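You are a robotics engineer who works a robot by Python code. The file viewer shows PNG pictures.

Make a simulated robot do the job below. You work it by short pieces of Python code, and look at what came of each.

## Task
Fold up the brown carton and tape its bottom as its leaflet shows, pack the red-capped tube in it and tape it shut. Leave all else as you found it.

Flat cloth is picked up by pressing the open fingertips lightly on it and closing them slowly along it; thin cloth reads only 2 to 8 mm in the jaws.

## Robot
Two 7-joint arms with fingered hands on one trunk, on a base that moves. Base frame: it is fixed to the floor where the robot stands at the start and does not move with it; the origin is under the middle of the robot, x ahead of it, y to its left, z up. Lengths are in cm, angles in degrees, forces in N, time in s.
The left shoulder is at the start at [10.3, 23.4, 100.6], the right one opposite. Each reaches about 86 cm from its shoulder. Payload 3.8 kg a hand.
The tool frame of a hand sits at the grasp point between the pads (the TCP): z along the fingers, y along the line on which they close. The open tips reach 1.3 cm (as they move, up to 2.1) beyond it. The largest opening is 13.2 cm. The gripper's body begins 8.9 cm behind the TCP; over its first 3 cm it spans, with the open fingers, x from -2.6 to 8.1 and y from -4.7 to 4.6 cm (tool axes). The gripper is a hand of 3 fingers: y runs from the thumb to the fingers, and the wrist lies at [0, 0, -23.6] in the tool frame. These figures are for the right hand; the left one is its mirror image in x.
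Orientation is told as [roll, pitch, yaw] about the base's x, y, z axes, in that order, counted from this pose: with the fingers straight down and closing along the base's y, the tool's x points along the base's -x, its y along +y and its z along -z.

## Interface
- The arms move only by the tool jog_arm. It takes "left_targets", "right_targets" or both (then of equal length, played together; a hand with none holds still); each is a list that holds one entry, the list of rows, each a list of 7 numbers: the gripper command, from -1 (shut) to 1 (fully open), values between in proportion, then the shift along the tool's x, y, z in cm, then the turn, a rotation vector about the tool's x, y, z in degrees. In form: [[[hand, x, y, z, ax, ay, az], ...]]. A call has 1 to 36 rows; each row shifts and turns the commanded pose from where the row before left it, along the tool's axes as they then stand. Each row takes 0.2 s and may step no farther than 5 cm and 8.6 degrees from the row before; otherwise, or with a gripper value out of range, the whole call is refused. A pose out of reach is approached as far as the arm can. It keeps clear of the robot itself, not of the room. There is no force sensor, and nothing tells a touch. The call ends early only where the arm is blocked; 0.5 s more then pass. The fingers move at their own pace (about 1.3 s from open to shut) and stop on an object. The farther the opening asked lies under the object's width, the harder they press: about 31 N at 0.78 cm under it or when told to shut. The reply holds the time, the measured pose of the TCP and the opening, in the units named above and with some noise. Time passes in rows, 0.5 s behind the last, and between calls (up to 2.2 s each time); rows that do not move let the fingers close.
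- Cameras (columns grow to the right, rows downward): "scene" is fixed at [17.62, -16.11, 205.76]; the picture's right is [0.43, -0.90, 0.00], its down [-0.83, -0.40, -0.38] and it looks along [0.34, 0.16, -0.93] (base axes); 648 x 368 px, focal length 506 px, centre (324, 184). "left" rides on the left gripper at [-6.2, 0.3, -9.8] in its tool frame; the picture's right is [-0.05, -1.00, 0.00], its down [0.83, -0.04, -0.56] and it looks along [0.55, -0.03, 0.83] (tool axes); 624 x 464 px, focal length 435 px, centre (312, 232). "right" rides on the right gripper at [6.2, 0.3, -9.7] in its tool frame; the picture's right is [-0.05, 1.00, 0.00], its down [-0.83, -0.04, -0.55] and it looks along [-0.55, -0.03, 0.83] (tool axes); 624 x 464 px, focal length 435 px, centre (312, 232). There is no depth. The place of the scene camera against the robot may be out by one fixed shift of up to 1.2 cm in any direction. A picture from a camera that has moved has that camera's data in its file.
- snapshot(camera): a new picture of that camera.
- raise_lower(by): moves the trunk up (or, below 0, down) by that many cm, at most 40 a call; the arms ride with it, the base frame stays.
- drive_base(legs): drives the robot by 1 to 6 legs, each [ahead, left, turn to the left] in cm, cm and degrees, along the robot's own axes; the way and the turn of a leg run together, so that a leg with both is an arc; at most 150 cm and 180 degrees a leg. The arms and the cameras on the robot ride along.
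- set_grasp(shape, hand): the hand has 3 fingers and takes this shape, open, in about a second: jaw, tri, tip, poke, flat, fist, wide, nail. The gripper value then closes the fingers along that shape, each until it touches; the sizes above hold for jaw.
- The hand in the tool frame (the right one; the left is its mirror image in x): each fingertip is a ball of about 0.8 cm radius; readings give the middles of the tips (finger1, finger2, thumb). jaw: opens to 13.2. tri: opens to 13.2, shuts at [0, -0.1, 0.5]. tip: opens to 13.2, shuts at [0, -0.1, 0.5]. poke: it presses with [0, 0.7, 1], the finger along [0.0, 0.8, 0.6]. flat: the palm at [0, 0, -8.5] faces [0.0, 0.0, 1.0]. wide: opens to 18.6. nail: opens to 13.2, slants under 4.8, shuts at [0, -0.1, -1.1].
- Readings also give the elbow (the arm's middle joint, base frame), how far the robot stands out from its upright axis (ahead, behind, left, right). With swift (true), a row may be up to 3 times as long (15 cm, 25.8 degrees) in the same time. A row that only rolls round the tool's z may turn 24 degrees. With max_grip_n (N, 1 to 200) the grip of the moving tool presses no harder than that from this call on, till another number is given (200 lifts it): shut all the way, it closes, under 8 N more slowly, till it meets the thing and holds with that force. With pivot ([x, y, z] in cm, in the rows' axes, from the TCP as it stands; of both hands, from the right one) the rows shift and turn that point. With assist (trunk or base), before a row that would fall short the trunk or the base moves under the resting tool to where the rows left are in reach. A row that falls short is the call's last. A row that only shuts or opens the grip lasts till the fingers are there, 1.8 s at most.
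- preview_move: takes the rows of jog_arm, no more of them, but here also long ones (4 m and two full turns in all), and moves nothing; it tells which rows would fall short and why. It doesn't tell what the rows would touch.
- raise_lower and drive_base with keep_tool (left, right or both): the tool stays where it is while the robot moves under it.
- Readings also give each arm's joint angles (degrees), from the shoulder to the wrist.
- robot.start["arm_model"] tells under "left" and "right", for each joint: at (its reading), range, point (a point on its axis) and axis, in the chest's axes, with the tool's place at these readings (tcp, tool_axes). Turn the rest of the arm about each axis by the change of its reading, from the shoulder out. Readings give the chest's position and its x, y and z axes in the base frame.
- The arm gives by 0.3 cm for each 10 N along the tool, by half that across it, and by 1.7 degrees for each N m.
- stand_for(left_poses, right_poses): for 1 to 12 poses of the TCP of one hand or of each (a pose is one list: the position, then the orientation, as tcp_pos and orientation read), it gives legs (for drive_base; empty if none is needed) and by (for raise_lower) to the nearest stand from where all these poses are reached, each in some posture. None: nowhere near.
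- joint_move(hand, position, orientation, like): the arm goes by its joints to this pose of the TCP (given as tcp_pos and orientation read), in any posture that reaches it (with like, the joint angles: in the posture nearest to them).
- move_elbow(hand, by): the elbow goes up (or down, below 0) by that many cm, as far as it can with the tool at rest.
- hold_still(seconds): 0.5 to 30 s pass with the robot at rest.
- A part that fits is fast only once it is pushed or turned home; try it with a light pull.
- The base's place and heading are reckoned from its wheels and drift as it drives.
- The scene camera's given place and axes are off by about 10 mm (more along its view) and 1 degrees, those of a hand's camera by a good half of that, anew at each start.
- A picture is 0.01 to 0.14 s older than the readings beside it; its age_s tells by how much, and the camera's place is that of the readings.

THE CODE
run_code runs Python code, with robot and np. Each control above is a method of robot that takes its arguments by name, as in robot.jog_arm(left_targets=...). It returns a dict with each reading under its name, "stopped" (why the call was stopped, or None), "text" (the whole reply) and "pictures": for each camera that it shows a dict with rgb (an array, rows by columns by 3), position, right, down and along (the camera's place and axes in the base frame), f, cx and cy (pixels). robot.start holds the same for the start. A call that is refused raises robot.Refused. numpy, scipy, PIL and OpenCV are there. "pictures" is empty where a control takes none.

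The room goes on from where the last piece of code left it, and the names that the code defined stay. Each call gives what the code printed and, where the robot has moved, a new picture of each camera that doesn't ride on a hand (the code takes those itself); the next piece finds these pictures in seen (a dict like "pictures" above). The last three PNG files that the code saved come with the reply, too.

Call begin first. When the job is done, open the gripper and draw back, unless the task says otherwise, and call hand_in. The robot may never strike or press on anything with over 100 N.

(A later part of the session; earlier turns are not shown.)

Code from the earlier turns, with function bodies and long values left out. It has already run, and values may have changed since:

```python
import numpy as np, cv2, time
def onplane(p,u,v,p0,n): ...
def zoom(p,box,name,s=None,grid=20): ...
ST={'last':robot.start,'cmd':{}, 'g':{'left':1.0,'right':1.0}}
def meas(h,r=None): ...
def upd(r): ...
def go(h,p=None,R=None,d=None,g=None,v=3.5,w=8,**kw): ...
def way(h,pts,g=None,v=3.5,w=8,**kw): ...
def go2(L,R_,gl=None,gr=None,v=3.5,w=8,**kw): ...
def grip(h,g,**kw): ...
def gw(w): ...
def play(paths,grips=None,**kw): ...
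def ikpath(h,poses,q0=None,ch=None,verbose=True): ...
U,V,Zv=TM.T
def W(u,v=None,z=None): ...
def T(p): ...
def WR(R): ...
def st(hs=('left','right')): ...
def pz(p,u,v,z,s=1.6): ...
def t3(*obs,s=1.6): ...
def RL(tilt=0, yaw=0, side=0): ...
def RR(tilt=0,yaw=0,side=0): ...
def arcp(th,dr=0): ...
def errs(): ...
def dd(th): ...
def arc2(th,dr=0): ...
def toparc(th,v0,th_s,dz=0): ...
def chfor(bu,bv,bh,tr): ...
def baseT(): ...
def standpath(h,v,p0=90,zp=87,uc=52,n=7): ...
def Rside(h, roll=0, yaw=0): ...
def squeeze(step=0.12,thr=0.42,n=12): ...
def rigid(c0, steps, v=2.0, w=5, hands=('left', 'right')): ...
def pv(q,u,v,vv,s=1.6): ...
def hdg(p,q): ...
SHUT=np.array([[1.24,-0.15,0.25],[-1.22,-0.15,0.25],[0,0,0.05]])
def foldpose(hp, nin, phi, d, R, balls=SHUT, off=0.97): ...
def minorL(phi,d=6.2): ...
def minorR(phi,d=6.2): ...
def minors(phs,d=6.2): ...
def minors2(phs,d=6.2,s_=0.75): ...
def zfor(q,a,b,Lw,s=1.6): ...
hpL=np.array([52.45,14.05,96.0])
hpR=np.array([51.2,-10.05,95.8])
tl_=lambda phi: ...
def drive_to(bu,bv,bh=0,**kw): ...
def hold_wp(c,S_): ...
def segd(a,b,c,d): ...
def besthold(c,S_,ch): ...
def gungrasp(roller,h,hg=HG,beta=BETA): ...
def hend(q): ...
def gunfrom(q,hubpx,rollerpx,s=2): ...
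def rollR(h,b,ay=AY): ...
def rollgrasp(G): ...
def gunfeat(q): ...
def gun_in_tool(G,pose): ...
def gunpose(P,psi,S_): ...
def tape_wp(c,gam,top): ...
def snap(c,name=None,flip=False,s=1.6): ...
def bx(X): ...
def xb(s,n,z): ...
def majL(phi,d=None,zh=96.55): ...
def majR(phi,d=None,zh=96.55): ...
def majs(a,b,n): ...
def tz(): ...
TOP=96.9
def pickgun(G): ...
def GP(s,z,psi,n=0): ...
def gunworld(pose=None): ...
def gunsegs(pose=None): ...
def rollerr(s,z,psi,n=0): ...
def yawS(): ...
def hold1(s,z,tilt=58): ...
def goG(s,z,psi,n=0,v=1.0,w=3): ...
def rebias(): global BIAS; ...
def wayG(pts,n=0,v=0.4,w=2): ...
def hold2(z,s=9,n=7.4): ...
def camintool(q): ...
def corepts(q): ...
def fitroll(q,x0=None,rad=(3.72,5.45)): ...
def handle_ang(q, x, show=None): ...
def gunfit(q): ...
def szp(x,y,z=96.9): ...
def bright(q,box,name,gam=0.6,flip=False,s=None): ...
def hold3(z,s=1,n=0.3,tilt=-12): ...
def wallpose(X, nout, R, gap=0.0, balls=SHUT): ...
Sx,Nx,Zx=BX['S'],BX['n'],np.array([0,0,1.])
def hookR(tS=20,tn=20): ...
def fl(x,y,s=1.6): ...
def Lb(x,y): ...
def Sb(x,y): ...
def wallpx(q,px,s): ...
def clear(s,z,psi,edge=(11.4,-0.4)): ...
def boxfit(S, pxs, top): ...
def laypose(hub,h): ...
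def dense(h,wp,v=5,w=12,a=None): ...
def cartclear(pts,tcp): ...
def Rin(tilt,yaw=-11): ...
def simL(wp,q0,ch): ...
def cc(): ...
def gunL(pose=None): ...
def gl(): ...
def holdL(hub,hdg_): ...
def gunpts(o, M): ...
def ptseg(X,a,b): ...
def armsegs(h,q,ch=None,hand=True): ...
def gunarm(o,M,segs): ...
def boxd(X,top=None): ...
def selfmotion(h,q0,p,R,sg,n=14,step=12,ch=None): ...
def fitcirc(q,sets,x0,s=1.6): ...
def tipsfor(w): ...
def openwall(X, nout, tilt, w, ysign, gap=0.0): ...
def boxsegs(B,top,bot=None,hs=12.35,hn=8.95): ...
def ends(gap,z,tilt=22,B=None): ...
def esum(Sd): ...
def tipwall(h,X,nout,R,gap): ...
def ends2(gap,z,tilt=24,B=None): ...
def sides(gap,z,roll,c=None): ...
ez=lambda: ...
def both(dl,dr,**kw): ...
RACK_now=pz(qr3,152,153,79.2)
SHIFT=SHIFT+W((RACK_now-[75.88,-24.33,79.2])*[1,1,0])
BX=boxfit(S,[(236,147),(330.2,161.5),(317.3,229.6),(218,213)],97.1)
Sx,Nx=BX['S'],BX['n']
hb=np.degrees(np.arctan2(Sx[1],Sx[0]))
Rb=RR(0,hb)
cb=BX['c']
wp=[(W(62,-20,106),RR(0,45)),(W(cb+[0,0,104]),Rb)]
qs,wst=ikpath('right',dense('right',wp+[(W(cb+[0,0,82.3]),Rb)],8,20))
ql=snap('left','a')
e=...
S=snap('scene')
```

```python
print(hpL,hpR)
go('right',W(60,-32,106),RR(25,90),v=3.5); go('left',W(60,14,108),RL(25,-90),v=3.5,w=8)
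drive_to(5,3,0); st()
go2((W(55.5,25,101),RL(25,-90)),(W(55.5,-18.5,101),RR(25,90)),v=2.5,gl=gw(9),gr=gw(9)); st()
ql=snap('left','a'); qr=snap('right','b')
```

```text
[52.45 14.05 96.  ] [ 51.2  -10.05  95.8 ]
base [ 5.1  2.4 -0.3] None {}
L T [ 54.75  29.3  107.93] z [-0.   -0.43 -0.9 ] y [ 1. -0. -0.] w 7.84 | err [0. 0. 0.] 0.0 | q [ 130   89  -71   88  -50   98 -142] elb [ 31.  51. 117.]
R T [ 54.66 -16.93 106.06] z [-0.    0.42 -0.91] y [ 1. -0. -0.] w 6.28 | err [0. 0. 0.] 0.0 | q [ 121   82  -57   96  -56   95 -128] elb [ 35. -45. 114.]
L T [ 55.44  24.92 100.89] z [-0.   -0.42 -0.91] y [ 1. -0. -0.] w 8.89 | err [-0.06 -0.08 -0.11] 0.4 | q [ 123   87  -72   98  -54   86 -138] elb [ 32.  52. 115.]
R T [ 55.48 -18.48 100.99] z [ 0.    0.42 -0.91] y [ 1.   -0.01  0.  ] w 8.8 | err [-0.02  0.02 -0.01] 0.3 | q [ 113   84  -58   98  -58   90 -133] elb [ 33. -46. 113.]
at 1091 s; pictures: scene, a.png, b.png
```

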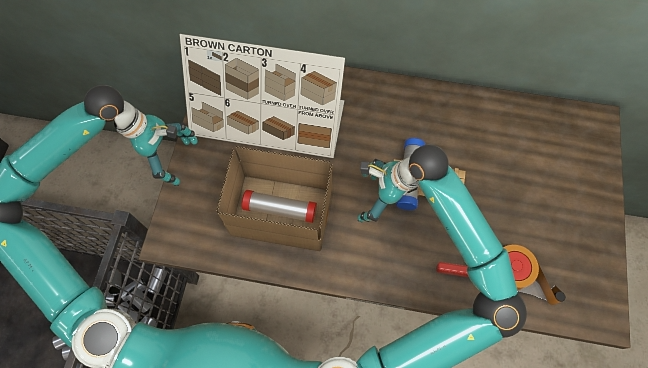

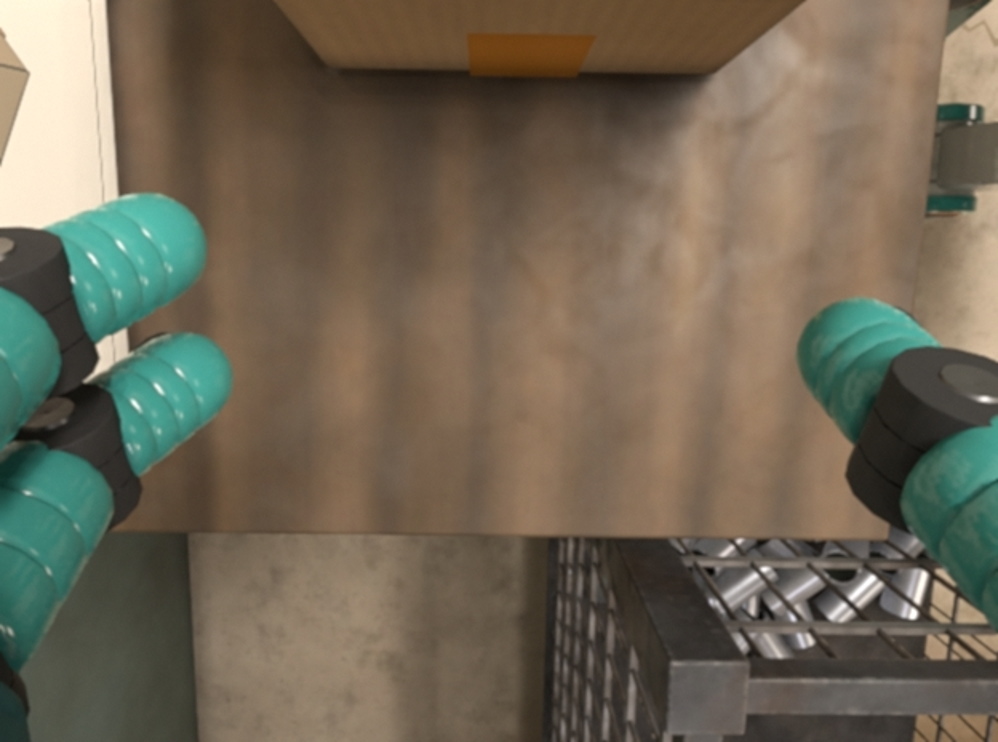

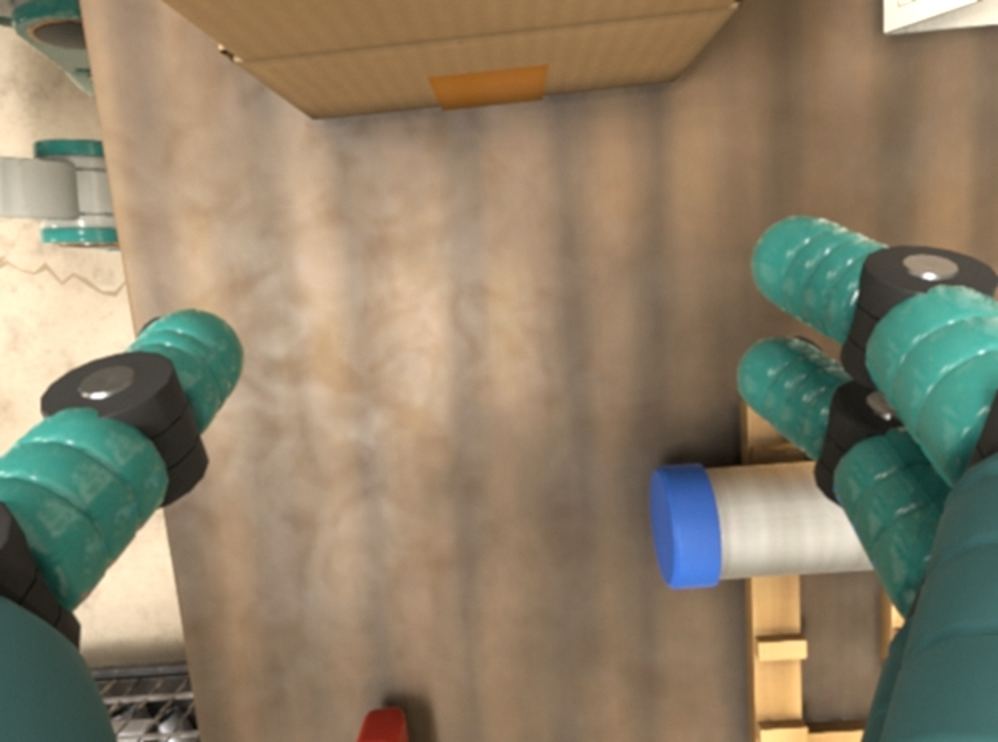

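```python
go2((W(55.5,23,101),RL(50,-90)),(W(55.5,-17.5,101),RR(50,90)),v=2.5,w=6); st()
ql2=snap('left','a'); qr2=snap('right','b')
print('L foot',pz(ql,470,75,78.15),pz(ql,578,77,78.15),'R foot',pz(qr,444,108,78.15),pz(qr,543,98,78.15))
```

```text
L T [ 55.57  23.14 101.1 ] z [ 0.   -0.77 -0.64] y [1. 0. 0.] w 8.89 | err [0.07 0.14 0.1 ] 0.3 | q [ 111   94  -70   98  -33   70 -155] elb [ 29.  54. 113.]
R T [ 55.54 -17.33 101.04] z [ 0.01  0.76 -0.64] y [ 1.   -0.    0.01] w 8.8 | err [0.04 0.17 0.04] 0.4 | q [  97   91  -52   98  -38   72 -149] elb [ 29. -49. 110.]
L foot [56.78 15.45 78.15] [51.91 15.3  78.15] R foot [52.91 -9.24 78.15] [57.66 -9.12 78.15]
at 1092 s; pictures: scene, a.png, b.png
```

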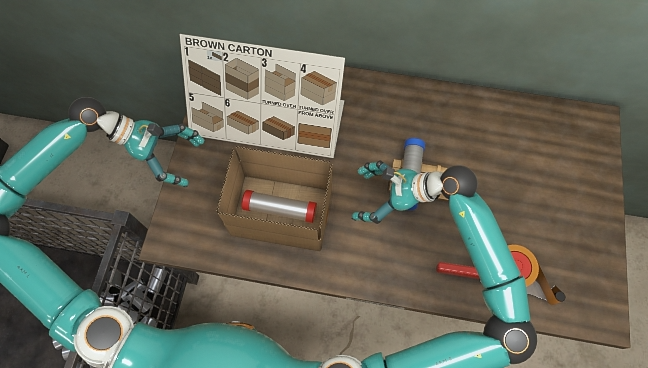

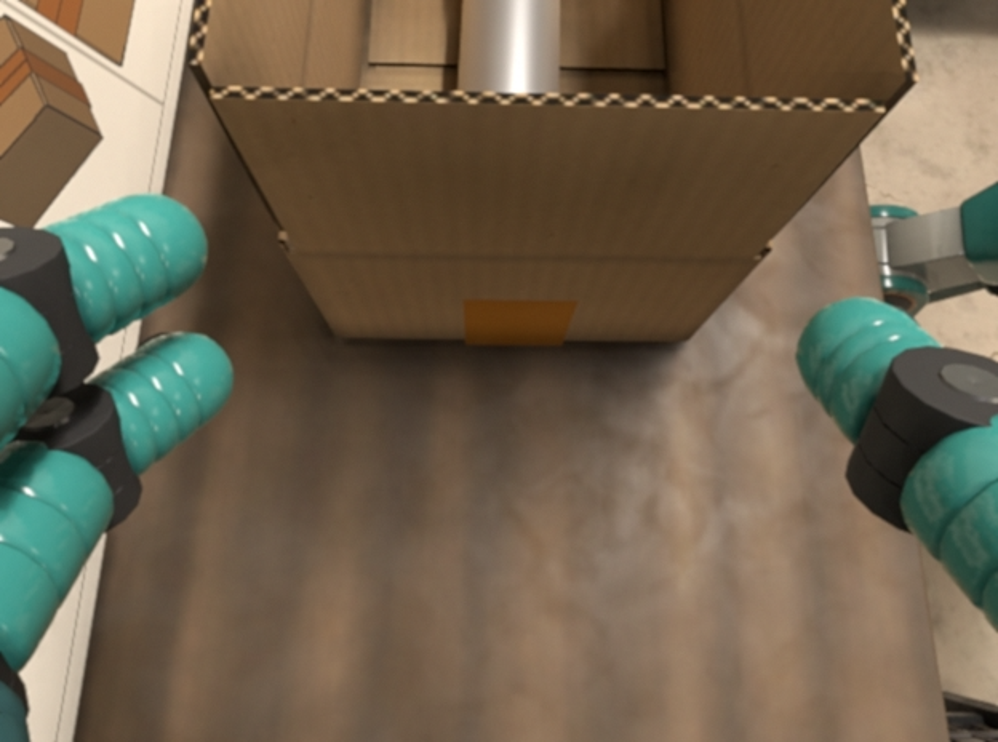

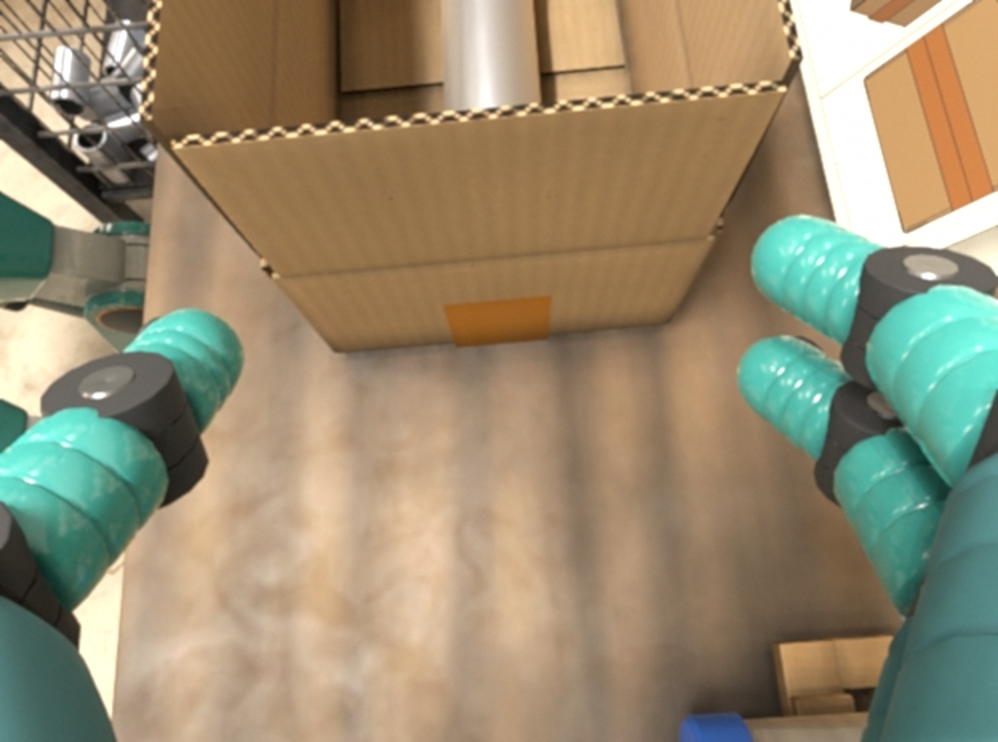

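```python
FL=(pz(ql2,467,345,78.15)+pz(ql2,563,346,78.15))/2; FR=(pz(qr2,456,346,78.15)+pz(qr2,549,339,78.15))/2; print(FL,FR)
for q_,a,b in ((ql2,(212,92),(884,108)),(qr2,(175,146),(785,87))):
    print('flap top',zfor(q_,a,b,16.5))
for q_,a,b,F in ((ql2,(289,253),(762,260),FL),(qr2,(274,278),(716,236),FR)):
    print('crease',[T(onplane(q_,p[0]/1.6,p[1]/1.6,W(F),V)) for p in (a,b)],zfor(q_,a,b,17.5))
print(t3((ql2,765,253),(qr2,266,265)) if False else '')
```

```text
[54.4  15.48 78.15] [55.29 -9.41 78.15]
flap top (array([62.69, 15.4 , 96.6 ]), array([46.21, 14.93, 96.6 ]))
flap top (array([47.03, -9.45, 96.4 ]), array([63.57, -8.9 , 96.4 ]))
crease [array([63.1 , 15.48, 87.83]), array([46.26, 15.48, 88.95])] (array([63.18, 15.37, 87.6 ]), array([45.68, 14.82, 87.6 ]))
crease [array([46.65, -9.41, 87.64]), array([63.6 , -9.41, 88.86])] (array([46.56, -9.3 , 87.4 ]), array([64.07, -8.69, 87.4 ]))
at 1092 s; pictures: none, as the robot has not moved
```

```python
import inspect
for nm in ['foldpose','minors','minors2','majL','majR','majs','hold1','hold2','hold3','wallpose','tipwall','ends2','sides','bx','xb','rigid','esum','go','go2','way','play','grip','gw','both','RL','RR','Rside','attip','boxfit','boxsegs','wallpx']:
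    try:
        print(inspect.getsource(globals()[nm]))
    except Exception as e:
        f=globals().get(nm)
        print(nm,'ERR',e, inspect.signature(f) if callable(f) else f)
print(BX,Sx,Nx,Zx,TOP,SHUT)
st()
```

```text
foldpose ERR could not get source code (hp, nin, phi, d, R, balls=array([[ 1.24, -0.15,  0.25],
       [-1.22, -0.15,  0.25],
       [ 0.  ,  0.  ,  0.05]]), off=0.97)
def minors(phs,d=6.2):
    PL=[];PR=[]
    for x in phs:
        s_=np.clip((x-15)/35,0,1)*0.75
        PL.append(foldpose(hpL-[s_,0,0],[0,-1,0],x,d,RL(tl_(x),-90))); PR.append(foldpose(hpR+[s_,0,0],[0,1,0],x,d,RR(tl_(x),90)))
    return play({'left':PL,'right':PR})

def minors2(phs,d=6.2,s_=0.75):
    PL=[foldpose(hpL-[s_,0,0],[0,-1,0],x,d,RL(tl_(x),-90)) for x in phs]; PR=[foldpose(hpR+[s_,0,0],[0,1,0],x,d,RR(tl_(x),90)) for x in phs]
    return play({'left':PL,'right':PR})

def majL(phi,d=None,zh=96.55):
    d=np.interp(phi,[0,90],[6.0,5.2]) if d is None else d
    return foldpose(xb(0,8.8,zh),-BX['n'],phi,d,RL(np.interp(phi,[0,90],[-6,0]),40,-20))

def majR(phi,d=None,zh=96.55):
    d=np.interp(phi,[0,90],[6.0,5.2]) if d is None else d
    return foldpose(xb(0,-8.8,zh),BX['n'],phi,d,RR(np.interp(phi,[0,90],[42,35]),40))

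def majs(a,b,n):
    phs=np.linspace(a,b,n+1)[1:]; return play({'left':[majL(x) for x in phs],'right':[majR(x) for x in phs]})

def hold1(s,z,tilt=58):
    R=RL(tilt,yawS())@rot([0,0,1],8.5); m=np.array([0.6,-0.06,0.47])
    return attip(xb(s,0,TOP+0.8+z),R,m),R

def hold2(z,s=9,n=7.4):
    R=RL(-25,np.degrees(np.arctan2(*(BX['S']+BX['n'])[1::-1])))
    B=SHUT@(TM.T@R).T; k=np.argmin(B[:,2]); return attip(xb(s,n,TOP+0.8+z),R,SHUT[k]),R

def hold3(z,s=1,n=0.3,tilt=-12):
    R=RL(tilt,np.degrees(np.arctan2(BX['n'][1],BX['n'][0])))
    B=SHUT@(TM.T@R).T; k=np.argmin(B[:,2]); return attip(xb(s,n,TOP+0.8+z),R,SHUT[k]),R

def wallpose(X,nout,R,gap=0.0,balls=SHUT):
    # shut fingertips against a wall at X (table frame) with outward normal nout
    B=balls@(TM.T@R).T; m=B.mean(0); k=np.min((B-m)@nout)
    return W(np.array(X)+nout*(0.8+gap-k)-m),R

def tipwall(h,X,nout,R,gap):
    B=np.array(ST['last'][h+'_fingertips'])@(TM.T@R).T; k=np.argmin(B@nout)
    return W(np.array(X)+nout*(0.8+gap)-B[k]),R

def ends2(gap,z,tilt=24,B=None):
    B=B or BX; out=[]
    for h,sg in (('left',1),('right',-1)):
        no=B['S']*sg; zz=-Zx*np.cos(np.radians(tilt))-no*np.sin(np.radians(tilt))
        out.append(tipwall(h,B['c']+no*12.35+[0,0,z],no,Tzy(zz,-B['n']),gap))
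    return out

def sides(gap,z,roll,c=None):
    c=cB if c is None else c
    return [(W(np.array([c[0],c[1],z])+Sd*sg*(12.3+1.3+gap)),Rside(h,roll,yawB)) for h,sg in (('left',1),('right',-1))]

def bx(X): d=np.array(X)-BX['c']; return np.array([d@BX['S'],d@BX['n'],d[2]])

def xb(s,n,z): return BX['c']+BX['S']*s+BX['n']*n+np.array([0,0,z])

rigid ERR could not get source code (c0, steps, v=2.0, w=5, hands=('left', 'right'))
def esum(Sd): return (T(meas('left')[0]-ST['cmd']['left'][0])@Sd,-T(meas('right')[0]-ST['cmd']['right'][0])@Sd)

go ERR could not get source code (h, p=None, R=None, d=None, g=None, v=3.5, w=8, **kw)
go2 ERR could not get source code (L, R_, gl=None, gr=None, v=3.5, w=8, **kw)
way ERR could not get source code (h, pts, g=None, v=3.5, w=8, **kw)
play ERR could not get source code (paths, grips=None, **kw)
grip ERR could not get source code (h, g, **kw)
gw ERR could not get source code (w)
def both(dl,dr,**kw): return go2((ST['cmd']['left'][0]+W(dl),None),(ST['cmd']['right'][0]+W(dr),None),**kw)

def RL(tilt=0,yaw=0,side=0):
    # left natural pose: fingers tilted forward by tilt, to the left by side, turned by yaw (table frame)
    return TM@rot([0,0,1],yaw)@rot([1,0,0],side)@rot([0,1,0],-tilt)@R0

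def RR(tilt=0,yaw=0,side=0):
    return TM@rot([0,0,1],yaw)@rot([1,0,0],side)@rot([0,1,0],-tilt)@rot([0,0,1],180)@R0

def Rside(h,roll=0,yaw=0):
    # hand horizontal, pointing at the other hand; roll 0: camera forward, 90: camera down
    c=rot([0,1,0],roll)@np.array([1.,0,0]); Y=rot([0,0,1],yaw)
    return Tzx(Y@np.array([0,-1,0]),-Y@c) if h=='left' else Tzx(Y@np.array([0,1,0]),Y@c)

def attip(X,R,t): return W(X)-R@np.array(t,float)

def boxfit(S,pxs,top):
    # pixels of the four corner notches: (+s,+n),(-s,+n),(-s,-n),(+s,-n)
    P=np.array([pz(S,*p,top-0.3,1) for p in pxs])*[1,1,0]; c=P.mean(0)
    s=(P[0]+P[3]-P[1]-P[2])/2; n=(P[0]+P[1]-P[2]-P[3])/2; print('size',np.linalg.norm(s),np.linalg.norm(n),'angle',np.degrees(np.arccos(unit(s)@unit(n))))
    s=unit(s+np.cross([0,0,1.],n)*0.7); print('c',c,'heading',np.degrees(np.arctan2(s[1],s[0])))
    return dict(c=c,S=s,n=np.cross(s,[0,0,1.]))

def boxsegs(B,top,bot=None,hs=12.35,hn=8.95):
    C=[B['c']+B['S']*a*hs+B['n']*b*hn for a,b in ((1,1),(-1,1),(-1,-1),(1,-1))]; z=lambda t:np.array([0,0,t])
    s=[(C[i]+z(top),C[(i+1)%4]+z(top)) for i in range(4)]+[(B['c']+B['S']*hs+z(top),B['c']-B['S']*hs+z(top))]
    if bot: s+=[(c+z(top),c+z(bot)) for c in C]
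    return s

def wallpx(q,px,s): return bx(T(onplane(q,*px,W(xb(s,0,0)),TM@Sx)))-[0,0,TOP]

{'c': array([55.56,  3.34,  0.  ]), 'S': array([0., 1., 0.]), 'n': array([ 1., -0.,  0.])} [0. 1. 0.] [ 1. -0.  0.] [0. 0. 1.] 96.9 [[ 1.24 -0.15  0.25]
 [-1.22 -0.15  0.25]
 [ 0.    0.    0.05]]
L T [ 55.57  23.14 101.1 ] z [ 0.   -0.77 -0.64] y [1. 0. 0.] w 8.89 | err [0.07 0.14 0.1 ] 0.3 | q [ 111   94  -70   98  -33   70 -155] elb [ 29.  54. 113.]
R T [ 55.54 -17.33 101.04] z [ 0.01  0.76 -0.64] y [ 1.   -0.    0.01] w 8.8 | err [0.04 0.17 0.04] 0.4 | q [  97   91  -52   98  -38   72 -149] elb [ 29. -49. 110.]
at 1092 s; pictures: none, as the robot has not moved
```

```python
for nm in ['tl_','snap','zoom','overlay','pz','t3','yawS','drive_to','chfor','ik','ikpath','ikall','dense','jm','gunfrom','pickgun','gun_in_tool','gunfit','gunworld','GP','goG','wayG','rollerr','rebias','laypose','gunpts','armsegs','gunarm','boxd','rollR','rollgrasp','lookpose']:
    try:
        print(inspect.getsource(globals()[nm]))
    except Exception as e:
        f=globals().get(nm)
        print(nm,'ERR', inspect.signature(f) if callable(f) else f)
print(hpL,hpR)
S=snap('scene','s.png'); L=snap('left','l.png'); Rr=snap('right','r.png')
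```

```text
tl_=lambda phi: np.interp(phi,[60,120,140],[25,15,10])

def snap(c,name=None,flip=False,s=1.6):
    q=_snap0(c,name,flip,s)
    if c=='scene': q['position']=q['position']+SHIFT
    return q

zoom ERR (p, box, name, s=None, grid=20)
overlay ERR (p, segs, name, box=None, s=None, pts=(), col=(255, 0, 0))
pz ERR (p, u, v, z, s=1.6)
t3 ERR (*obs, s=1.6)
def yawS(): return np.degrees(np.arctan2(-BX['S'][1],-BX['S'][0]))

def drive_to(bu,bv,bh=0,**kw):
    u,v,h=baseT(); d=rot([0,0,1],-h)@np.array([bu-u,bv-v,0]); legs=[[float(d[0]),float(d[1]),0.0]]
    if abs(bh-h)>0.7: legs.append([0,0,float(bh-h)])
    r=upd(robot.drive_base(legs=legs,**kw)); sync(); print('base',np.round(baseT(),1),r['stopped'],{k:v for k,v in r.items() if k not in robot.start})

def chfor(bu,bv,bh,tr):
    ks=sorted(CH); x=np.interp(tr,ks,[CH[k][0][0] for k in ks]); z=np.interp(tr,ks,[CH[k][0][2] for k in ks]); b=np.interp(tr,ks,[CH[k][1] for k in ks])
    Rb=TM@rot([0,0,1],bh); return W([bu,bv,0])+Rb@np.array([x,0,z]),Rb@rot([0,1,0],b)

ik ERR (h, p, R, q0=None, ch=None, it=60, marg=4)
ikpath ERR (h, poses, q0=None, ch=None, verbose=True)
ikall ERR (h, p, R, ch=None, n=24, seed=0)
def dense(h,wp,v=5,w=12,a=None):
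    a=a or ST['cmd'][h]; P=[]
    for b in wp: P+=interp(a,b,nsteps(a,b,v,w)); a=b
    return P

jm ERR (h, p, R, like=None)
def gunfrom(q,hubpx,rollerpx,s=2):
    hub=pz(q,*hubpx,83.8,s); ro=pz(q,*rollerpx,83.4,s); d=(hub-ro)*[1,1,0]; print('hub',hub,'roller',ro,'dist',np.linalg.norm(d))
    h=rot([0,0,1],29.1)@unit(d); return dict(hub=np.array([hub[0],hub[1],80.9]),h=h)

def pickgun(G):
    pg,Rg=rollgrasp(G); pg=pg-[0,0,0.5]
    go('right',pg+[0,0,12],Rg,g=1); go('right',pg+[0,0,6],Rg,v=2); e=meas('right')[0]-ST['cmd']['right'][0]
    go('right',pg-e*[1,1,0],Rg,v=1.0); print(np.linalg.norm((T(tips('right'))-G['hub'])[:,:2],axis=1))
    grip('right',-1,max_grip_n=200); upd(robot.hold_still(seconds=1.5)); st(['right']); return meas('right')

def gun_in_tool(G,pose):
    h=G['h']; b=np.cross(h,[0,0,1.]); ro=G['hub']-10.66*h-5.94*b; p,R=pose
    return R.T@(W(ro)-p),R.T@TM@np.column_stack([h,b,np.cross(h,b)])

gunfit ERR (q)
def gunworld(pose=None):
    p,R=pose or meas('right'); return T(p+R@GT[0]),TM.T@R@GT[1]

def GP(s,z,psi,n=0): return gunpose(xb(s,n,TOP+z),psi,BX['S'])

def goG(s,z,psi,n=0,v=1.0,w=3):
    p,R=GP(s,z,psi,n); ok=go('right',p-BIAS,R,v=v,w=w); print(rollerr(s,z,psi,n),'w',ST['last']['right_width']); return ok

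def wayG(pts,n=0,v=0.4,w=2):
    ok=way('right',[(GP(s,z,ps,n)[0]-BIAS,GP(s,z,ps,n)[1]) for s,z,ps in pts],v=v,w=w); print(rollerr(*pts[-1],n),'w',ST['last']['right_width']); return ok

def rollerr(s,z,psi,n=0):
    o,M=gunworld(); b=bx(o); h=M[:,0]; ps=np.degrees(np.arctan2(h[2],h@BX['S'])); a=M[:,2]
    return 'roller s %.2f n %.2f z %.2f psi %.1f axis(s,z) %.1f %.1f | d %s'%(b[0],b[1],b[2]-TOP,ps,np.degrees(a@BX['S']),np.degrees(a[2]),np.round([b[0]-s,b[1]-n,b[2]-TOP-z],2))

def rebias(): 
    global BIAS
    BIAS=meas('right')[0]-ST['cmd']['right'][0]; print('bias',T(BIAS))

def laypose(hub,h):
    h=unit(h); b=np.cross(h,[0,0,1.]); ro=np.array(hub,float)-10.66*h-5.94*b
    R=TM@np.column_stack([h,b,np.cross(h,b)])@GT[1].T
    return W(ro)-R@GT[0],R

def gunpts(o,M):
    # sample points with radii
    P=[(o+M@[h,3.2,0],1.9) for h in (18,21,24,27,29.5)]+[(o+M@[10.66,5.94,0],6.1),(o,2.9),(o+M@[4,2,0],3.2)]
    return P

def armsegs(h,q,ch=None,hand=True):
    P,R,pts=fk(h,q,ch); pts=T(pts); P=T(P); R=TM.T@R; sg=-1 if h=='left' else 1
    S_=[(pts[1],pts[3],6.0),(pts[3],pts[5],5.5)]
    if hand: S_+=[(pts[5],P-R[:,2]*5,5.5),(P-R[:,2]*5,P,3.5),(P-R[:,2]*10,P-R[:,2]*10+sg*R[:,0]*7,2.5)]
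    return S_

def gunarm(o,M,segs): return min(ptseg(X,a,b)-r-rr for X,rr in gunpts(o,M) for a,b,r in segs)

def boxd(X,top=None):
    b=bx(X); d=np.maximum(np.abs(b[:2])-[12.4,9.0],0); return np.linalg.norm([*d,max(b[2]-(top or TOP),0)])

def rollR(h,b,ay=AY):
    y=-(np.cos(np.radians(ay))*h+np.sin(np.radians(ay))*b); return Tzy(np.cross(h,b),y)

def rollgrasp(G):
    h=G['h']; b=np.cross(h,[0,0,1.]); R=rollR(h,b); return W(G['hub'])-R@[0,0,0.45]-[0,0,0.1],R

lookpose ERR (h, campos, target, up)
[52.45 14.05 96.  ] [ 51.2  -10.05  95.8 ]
at 1092 s; pictures: s.png.png, l.png.png, r.png.png
```

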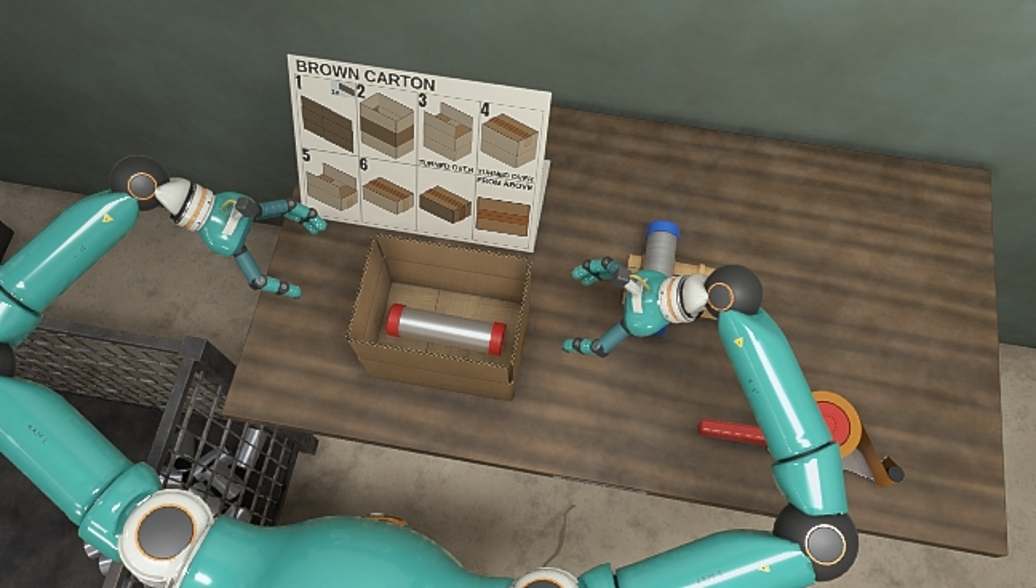

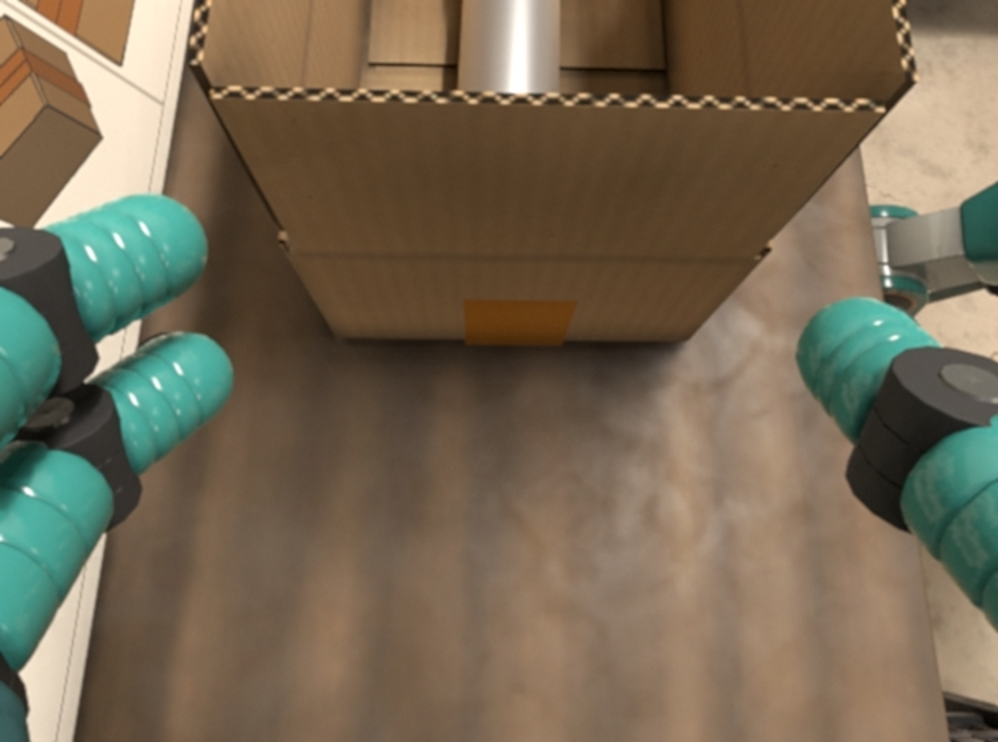

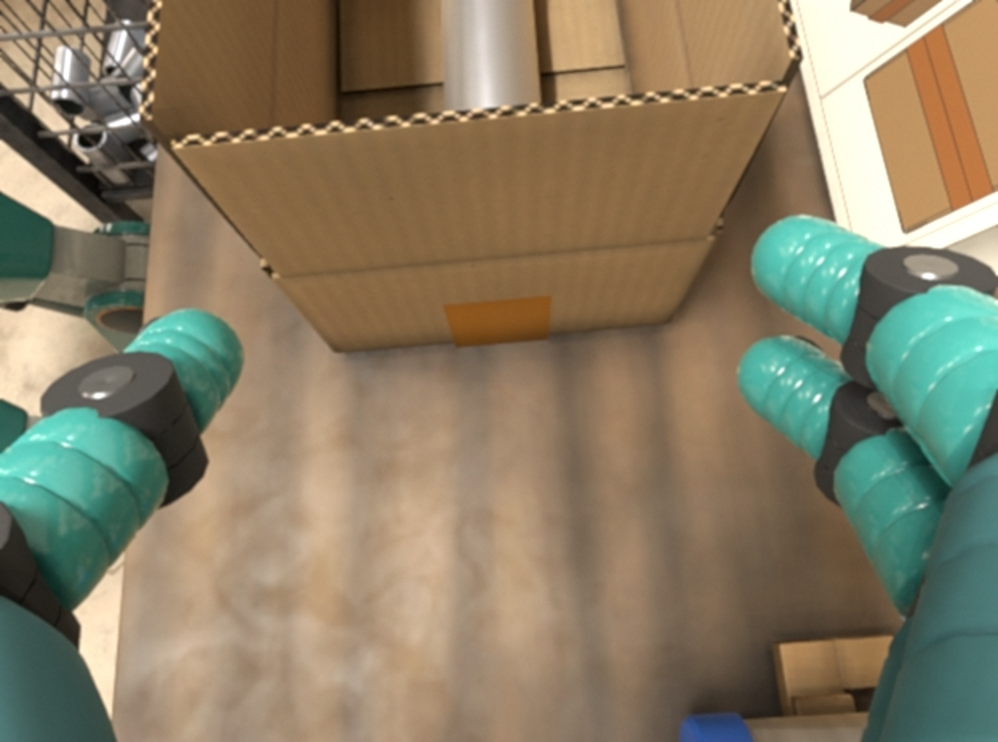

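```python
S_=np.array([np.cos(np.radians(92.1)),np.sin(np.radians(92.1)),0])
BX=dict(c=np.array([54.85,3.03,0]),S=S_,n=np.cross(S_,[0,0,1.])); TOP=88.95
hpL=xb(12.05,0,88.15); hpR=xb(-12.05,0,88.15); print(hpL,hpR)
tl2=lambda phi: np.interp(phi,[60,115],[25,19])
def mL(x,d=6.2): return foldpose(hpL,-BX['S'],x,d,RL(tl2(x),-88))
def mR(x,d=6.2): return foldpose(hpR,BX['S'],x,d,RR(tl2(x),92))
for x in (-15,0,30,60,90,110):
    print(x,T(mL(x)[0]),T(mR(x)[0]))
phs=[-15,0,30,60,90,110]
print(ikpath('left',dense('left',[mL(x) for x in phs]),verbose=False) is not None)
r1=ikpath('left',[mL(x) for x in phs]); r2=ikpath('right',[mR(x) for x in phs])
```

```text
[54.41 15.07 88.15] [55.29 -9.01 88.15]
-15 [54.37 18.86 93.74] [ 55.53 -12.82  93.73]
0 [54.43 17.26 94.52] [ 55.47 -11.21  94.51]
30 [54.56 13.54 94.55] [55.34 -7.49 94.55]
60 [54.68 10.35 92.41] [55.22 -4.3  92.4 ]
90 [54.73  8.94 89.81] [55.17 -2.89 89.8 ]
110 [54.74  8.69 87.9 ] [55.16 -2.64 87.89]
True
[ 119   84  -76  109  -60   72 -127] 0.0 0.0 elb [ 19.  58. 113.]
[ 120   82  -75  109  -61   72 -125] 0.0 0.0 elb [ 21.  57. 114.]
[ 121   76  -75  108  -63   71 -120] 0.0 0.0 elb [ 23.  56. 114.]
[ 120   71  -76  109  -66   68 -115] 0.0 0.0 elb [ 26.  54. 113.]
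[ 120   67  -78  108  -71   68 -112] 0.0 0.0 elb [ 28.  53. 112.]
[ 119   65  -80  108  -73   68 -110] 0.0 0.0 elb [ 29.  52. 112.]
[ 108   78  -61  105  -64   79 -129] 0.0 0.0 elb [ 46. -34. 110.]
[ 110   76  -61  105  -65   80 -126] 0.0 0.0 elb [ 47. -33. 110.]
[ 112   71  -62  105  -67   79 -121] 0.0 0.0 elb [ 48. -30. 110.]
[ 112   66  -64  105  -70   76 -117] 0.0 0.0 elb [ 49. -28. 109.]
[ 112   63  -67  105  -74   75 -114] 0.0 0.0 elb [ 50. -26. 109.]
[ 112   61  -69  105  -77   75 -113] 0.0 0.0 elb [ 50. -25. 108.]
at 1092 s; pictures: none, as the robot has not moved
```

```python
def mins(a,b,n):
    phs=np.linspace(a,b,n+1)[1:]; return play({'left':[mL(x) for x in phs],'right':[mR(x) for x in phs]})
go2((ST['cmd']['left'][0],None),(ST['cmd']['right'][0],None),gl=-1,gr=-1)
upd(robot.hold_still(seconds=3.0)); st()
pl,Rl=mL(-15); pr,Rr_=mR(-15)
go2((pl+W([0,1.5,5]),Rl),(pr+W([0,-1.5,5]),Rr_),v=2.5)
go2((pl,Rl),(pr,Rr_),v=2); st()
mins(-15,60,15); st()
S=snap('scene','s'); L=snap('left','l')
```

```text
L T [ 55.56  23.13 101.07] z [ 0.   -0.76 -0.65] y [1. 0. 0.] w 0.02 | err [0.06 0.13 0.07] 0.4 | q [ 111   94  -70   98  -33   70 -155] elb [ 29.  54. 113.]
R T [ 55.54 -17.33 101.03] z [ 0.    0.76 -0.64] y [ 1. -0.  0.] w 0.03 | err [0.04 0.17 0.03] 0.3 | q [  97   91  -52   98  -38   73 -149] elb [ 29. -49. 110.]
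L T [54.5  19.11 93.59] z [ 0.01 -0.42 -0.91] y [ 1.    0.03 -0.  ] w 0.02 | err [ 0.13  0.25 -0.15] 0.0 | q [ 120   84  -78  109  -60   71 -128] elb [ 34.  51. 114.]
R T [ 55.46 -12.88  93.81] z [-0.01  0.42 -0.91] y [1.   0.04 0.  ] w 0.03 | err [-0.08 -0.07  0.08] 0.2 | q [ 109   79  -62  105  -64   79 -129] elb [ 36. -45. 110.]
L T [54.72 10.49 92.59] z [ 0.02 -0.43 -0.9 ] y [1.   0.03 0.  ] w 0.02 | err [0.04 0.13 0.18] 0.3 | q [ 123   72  -79  108  -65   67 -116] elb [ 39.  46. 114.]
R T [55.11 -4.22 92.63] z [-0.01  0.42 -0.91] y [1.   0.04 0.  ] w 0.03 | err [-0.11  0.08  0.23] 0.3 | q [ 113   67  -65  105  -70   75 -118] elb [ 40. -40. 109.]
at 1108 s; pictures: scene, s.png, l.png
```

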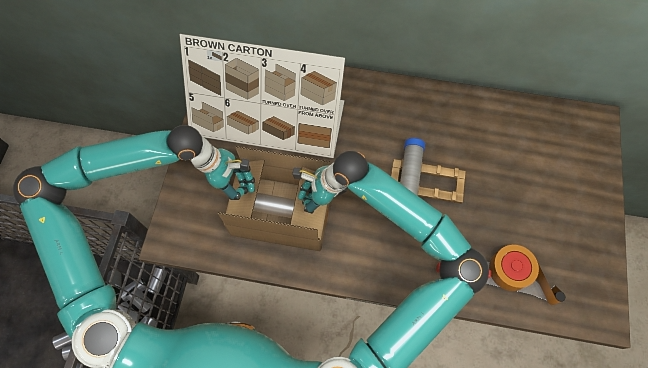

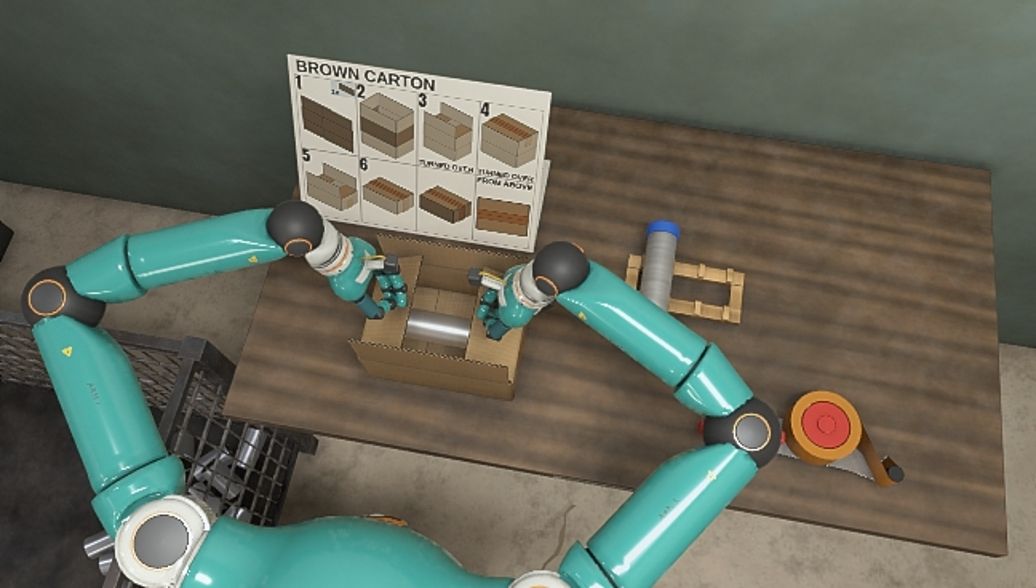

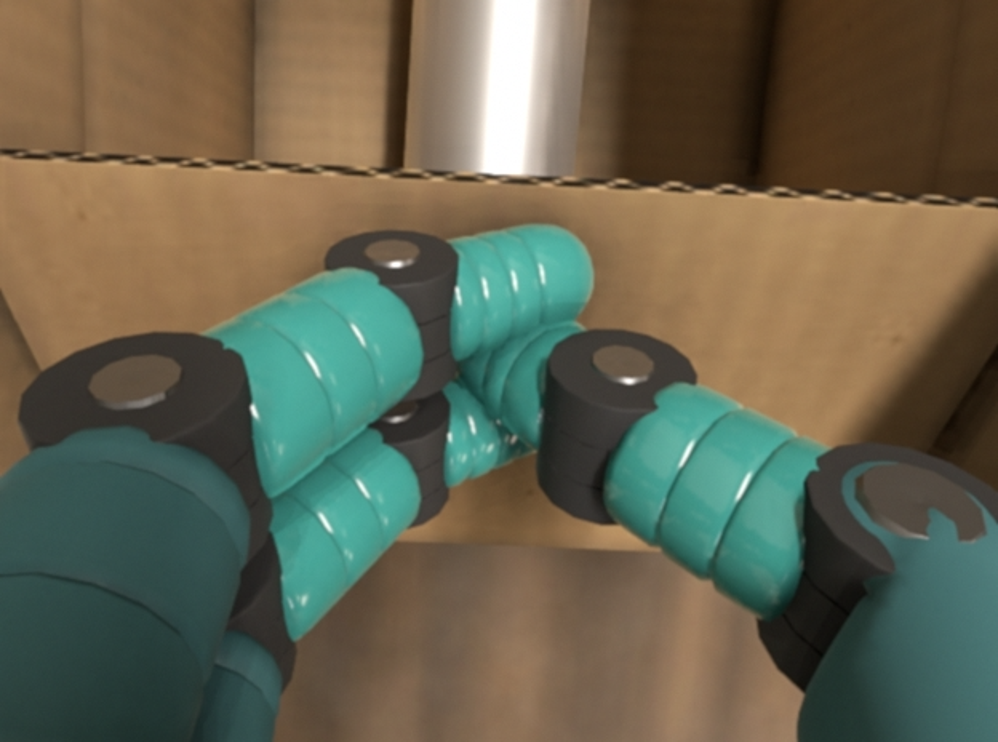

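```python
mins(60,100,10); st(); mins(100,110,4); st()
L=snap('left','l'); Rr=snap('right','r')
```

```text
L T [54.75  8.92 89.  ] z [ 0.01 -0.35 -0.94] y [1.   0.03 0.  ] w 0.02 | err [0.   0.18 0.12] 0.4 | q [ 123   66  -82  108  -70   67 -112] elb [ 41.  44. 113.]
R T [55.05 -2.65 89.12] z [-0.01  0.35 -0.94] y [1.   0.03 0.  ] w 0.03 | err [-0.11  0.04  0.25] 0.1 | q [ 113   62  -68  105  -75   75 -114] elb [ 42. -37. 108.]
L T [54.73  8.79 88.08] z [ 0.01 -0.33 -0.94] y [ 1.    0.04 -0.  ] w 0.02 | err [-0.01  0.1   0.18] 0.4 | q [ 122   65  -83  108  -72   67 -111] elb [ 41.  43. 112.]
R T [54.99 -2.63 87.98] z [-0.01  0.33 -0.94] y [1.   0.03 0.  ] w 0.03 | err [-0.17  0.    0.09] 0.3 | q [ 113   61  -69  105  -77   75 -113] elb [ 42. -37. 108.]
at 1115 s; pictures: scene, l.png, r.png
```

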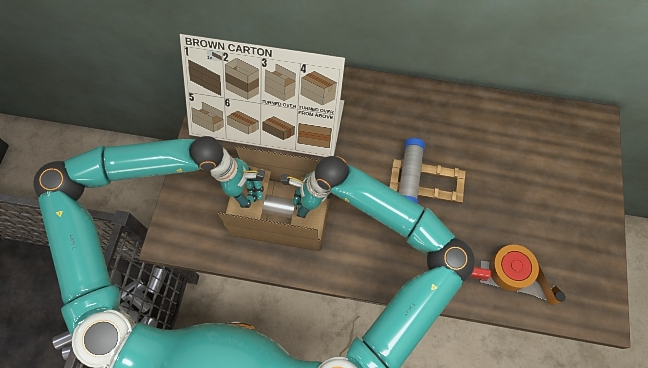

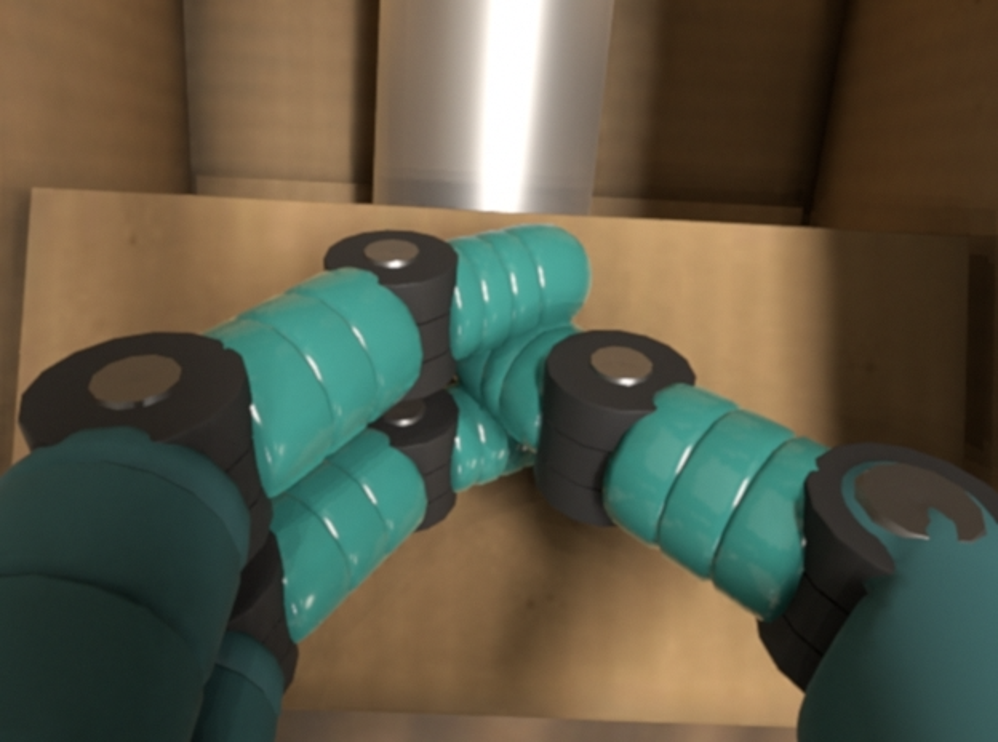

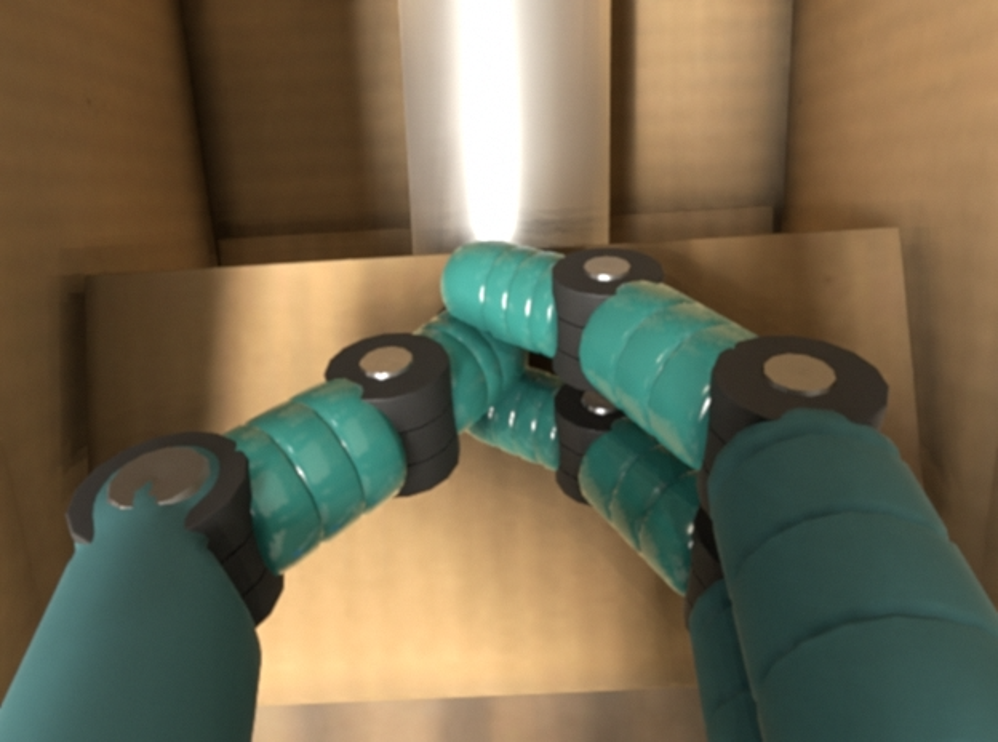

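```python
mins(110,112,1); upd(robot.hold_still(seconds=1.0)); mins(112,80,6)
both([0,2,8],[0,-2,8],v=2.5); st()
S=snap('scene','s'); L=snap('left','l'); Rr=snap('right','r')
```

```text
L T [54.87 11.37 98.5 ] z [ 0.01 -0.38 -0.92] y [1.   0.04 0.  ] w 0.02 | err [ 0.15  0.1  -0.19] 0.3 | q [ 128   71  -76  104  -61   76 -116] elb [ 38.  45. 116.]
R T [55.06 -5.24 98.8 ] z [-0.01  0.39 -0.92] y [1.   0.03 0.  ] w 0.03 | err [-0.12 -0.03  0.12] 0.2 | q [ 118   66  -62  101  -66   84 -117] elb [ 41. -39. 113.]
at 1124 s; pictures: scene, s.png, l.png, r.png
```

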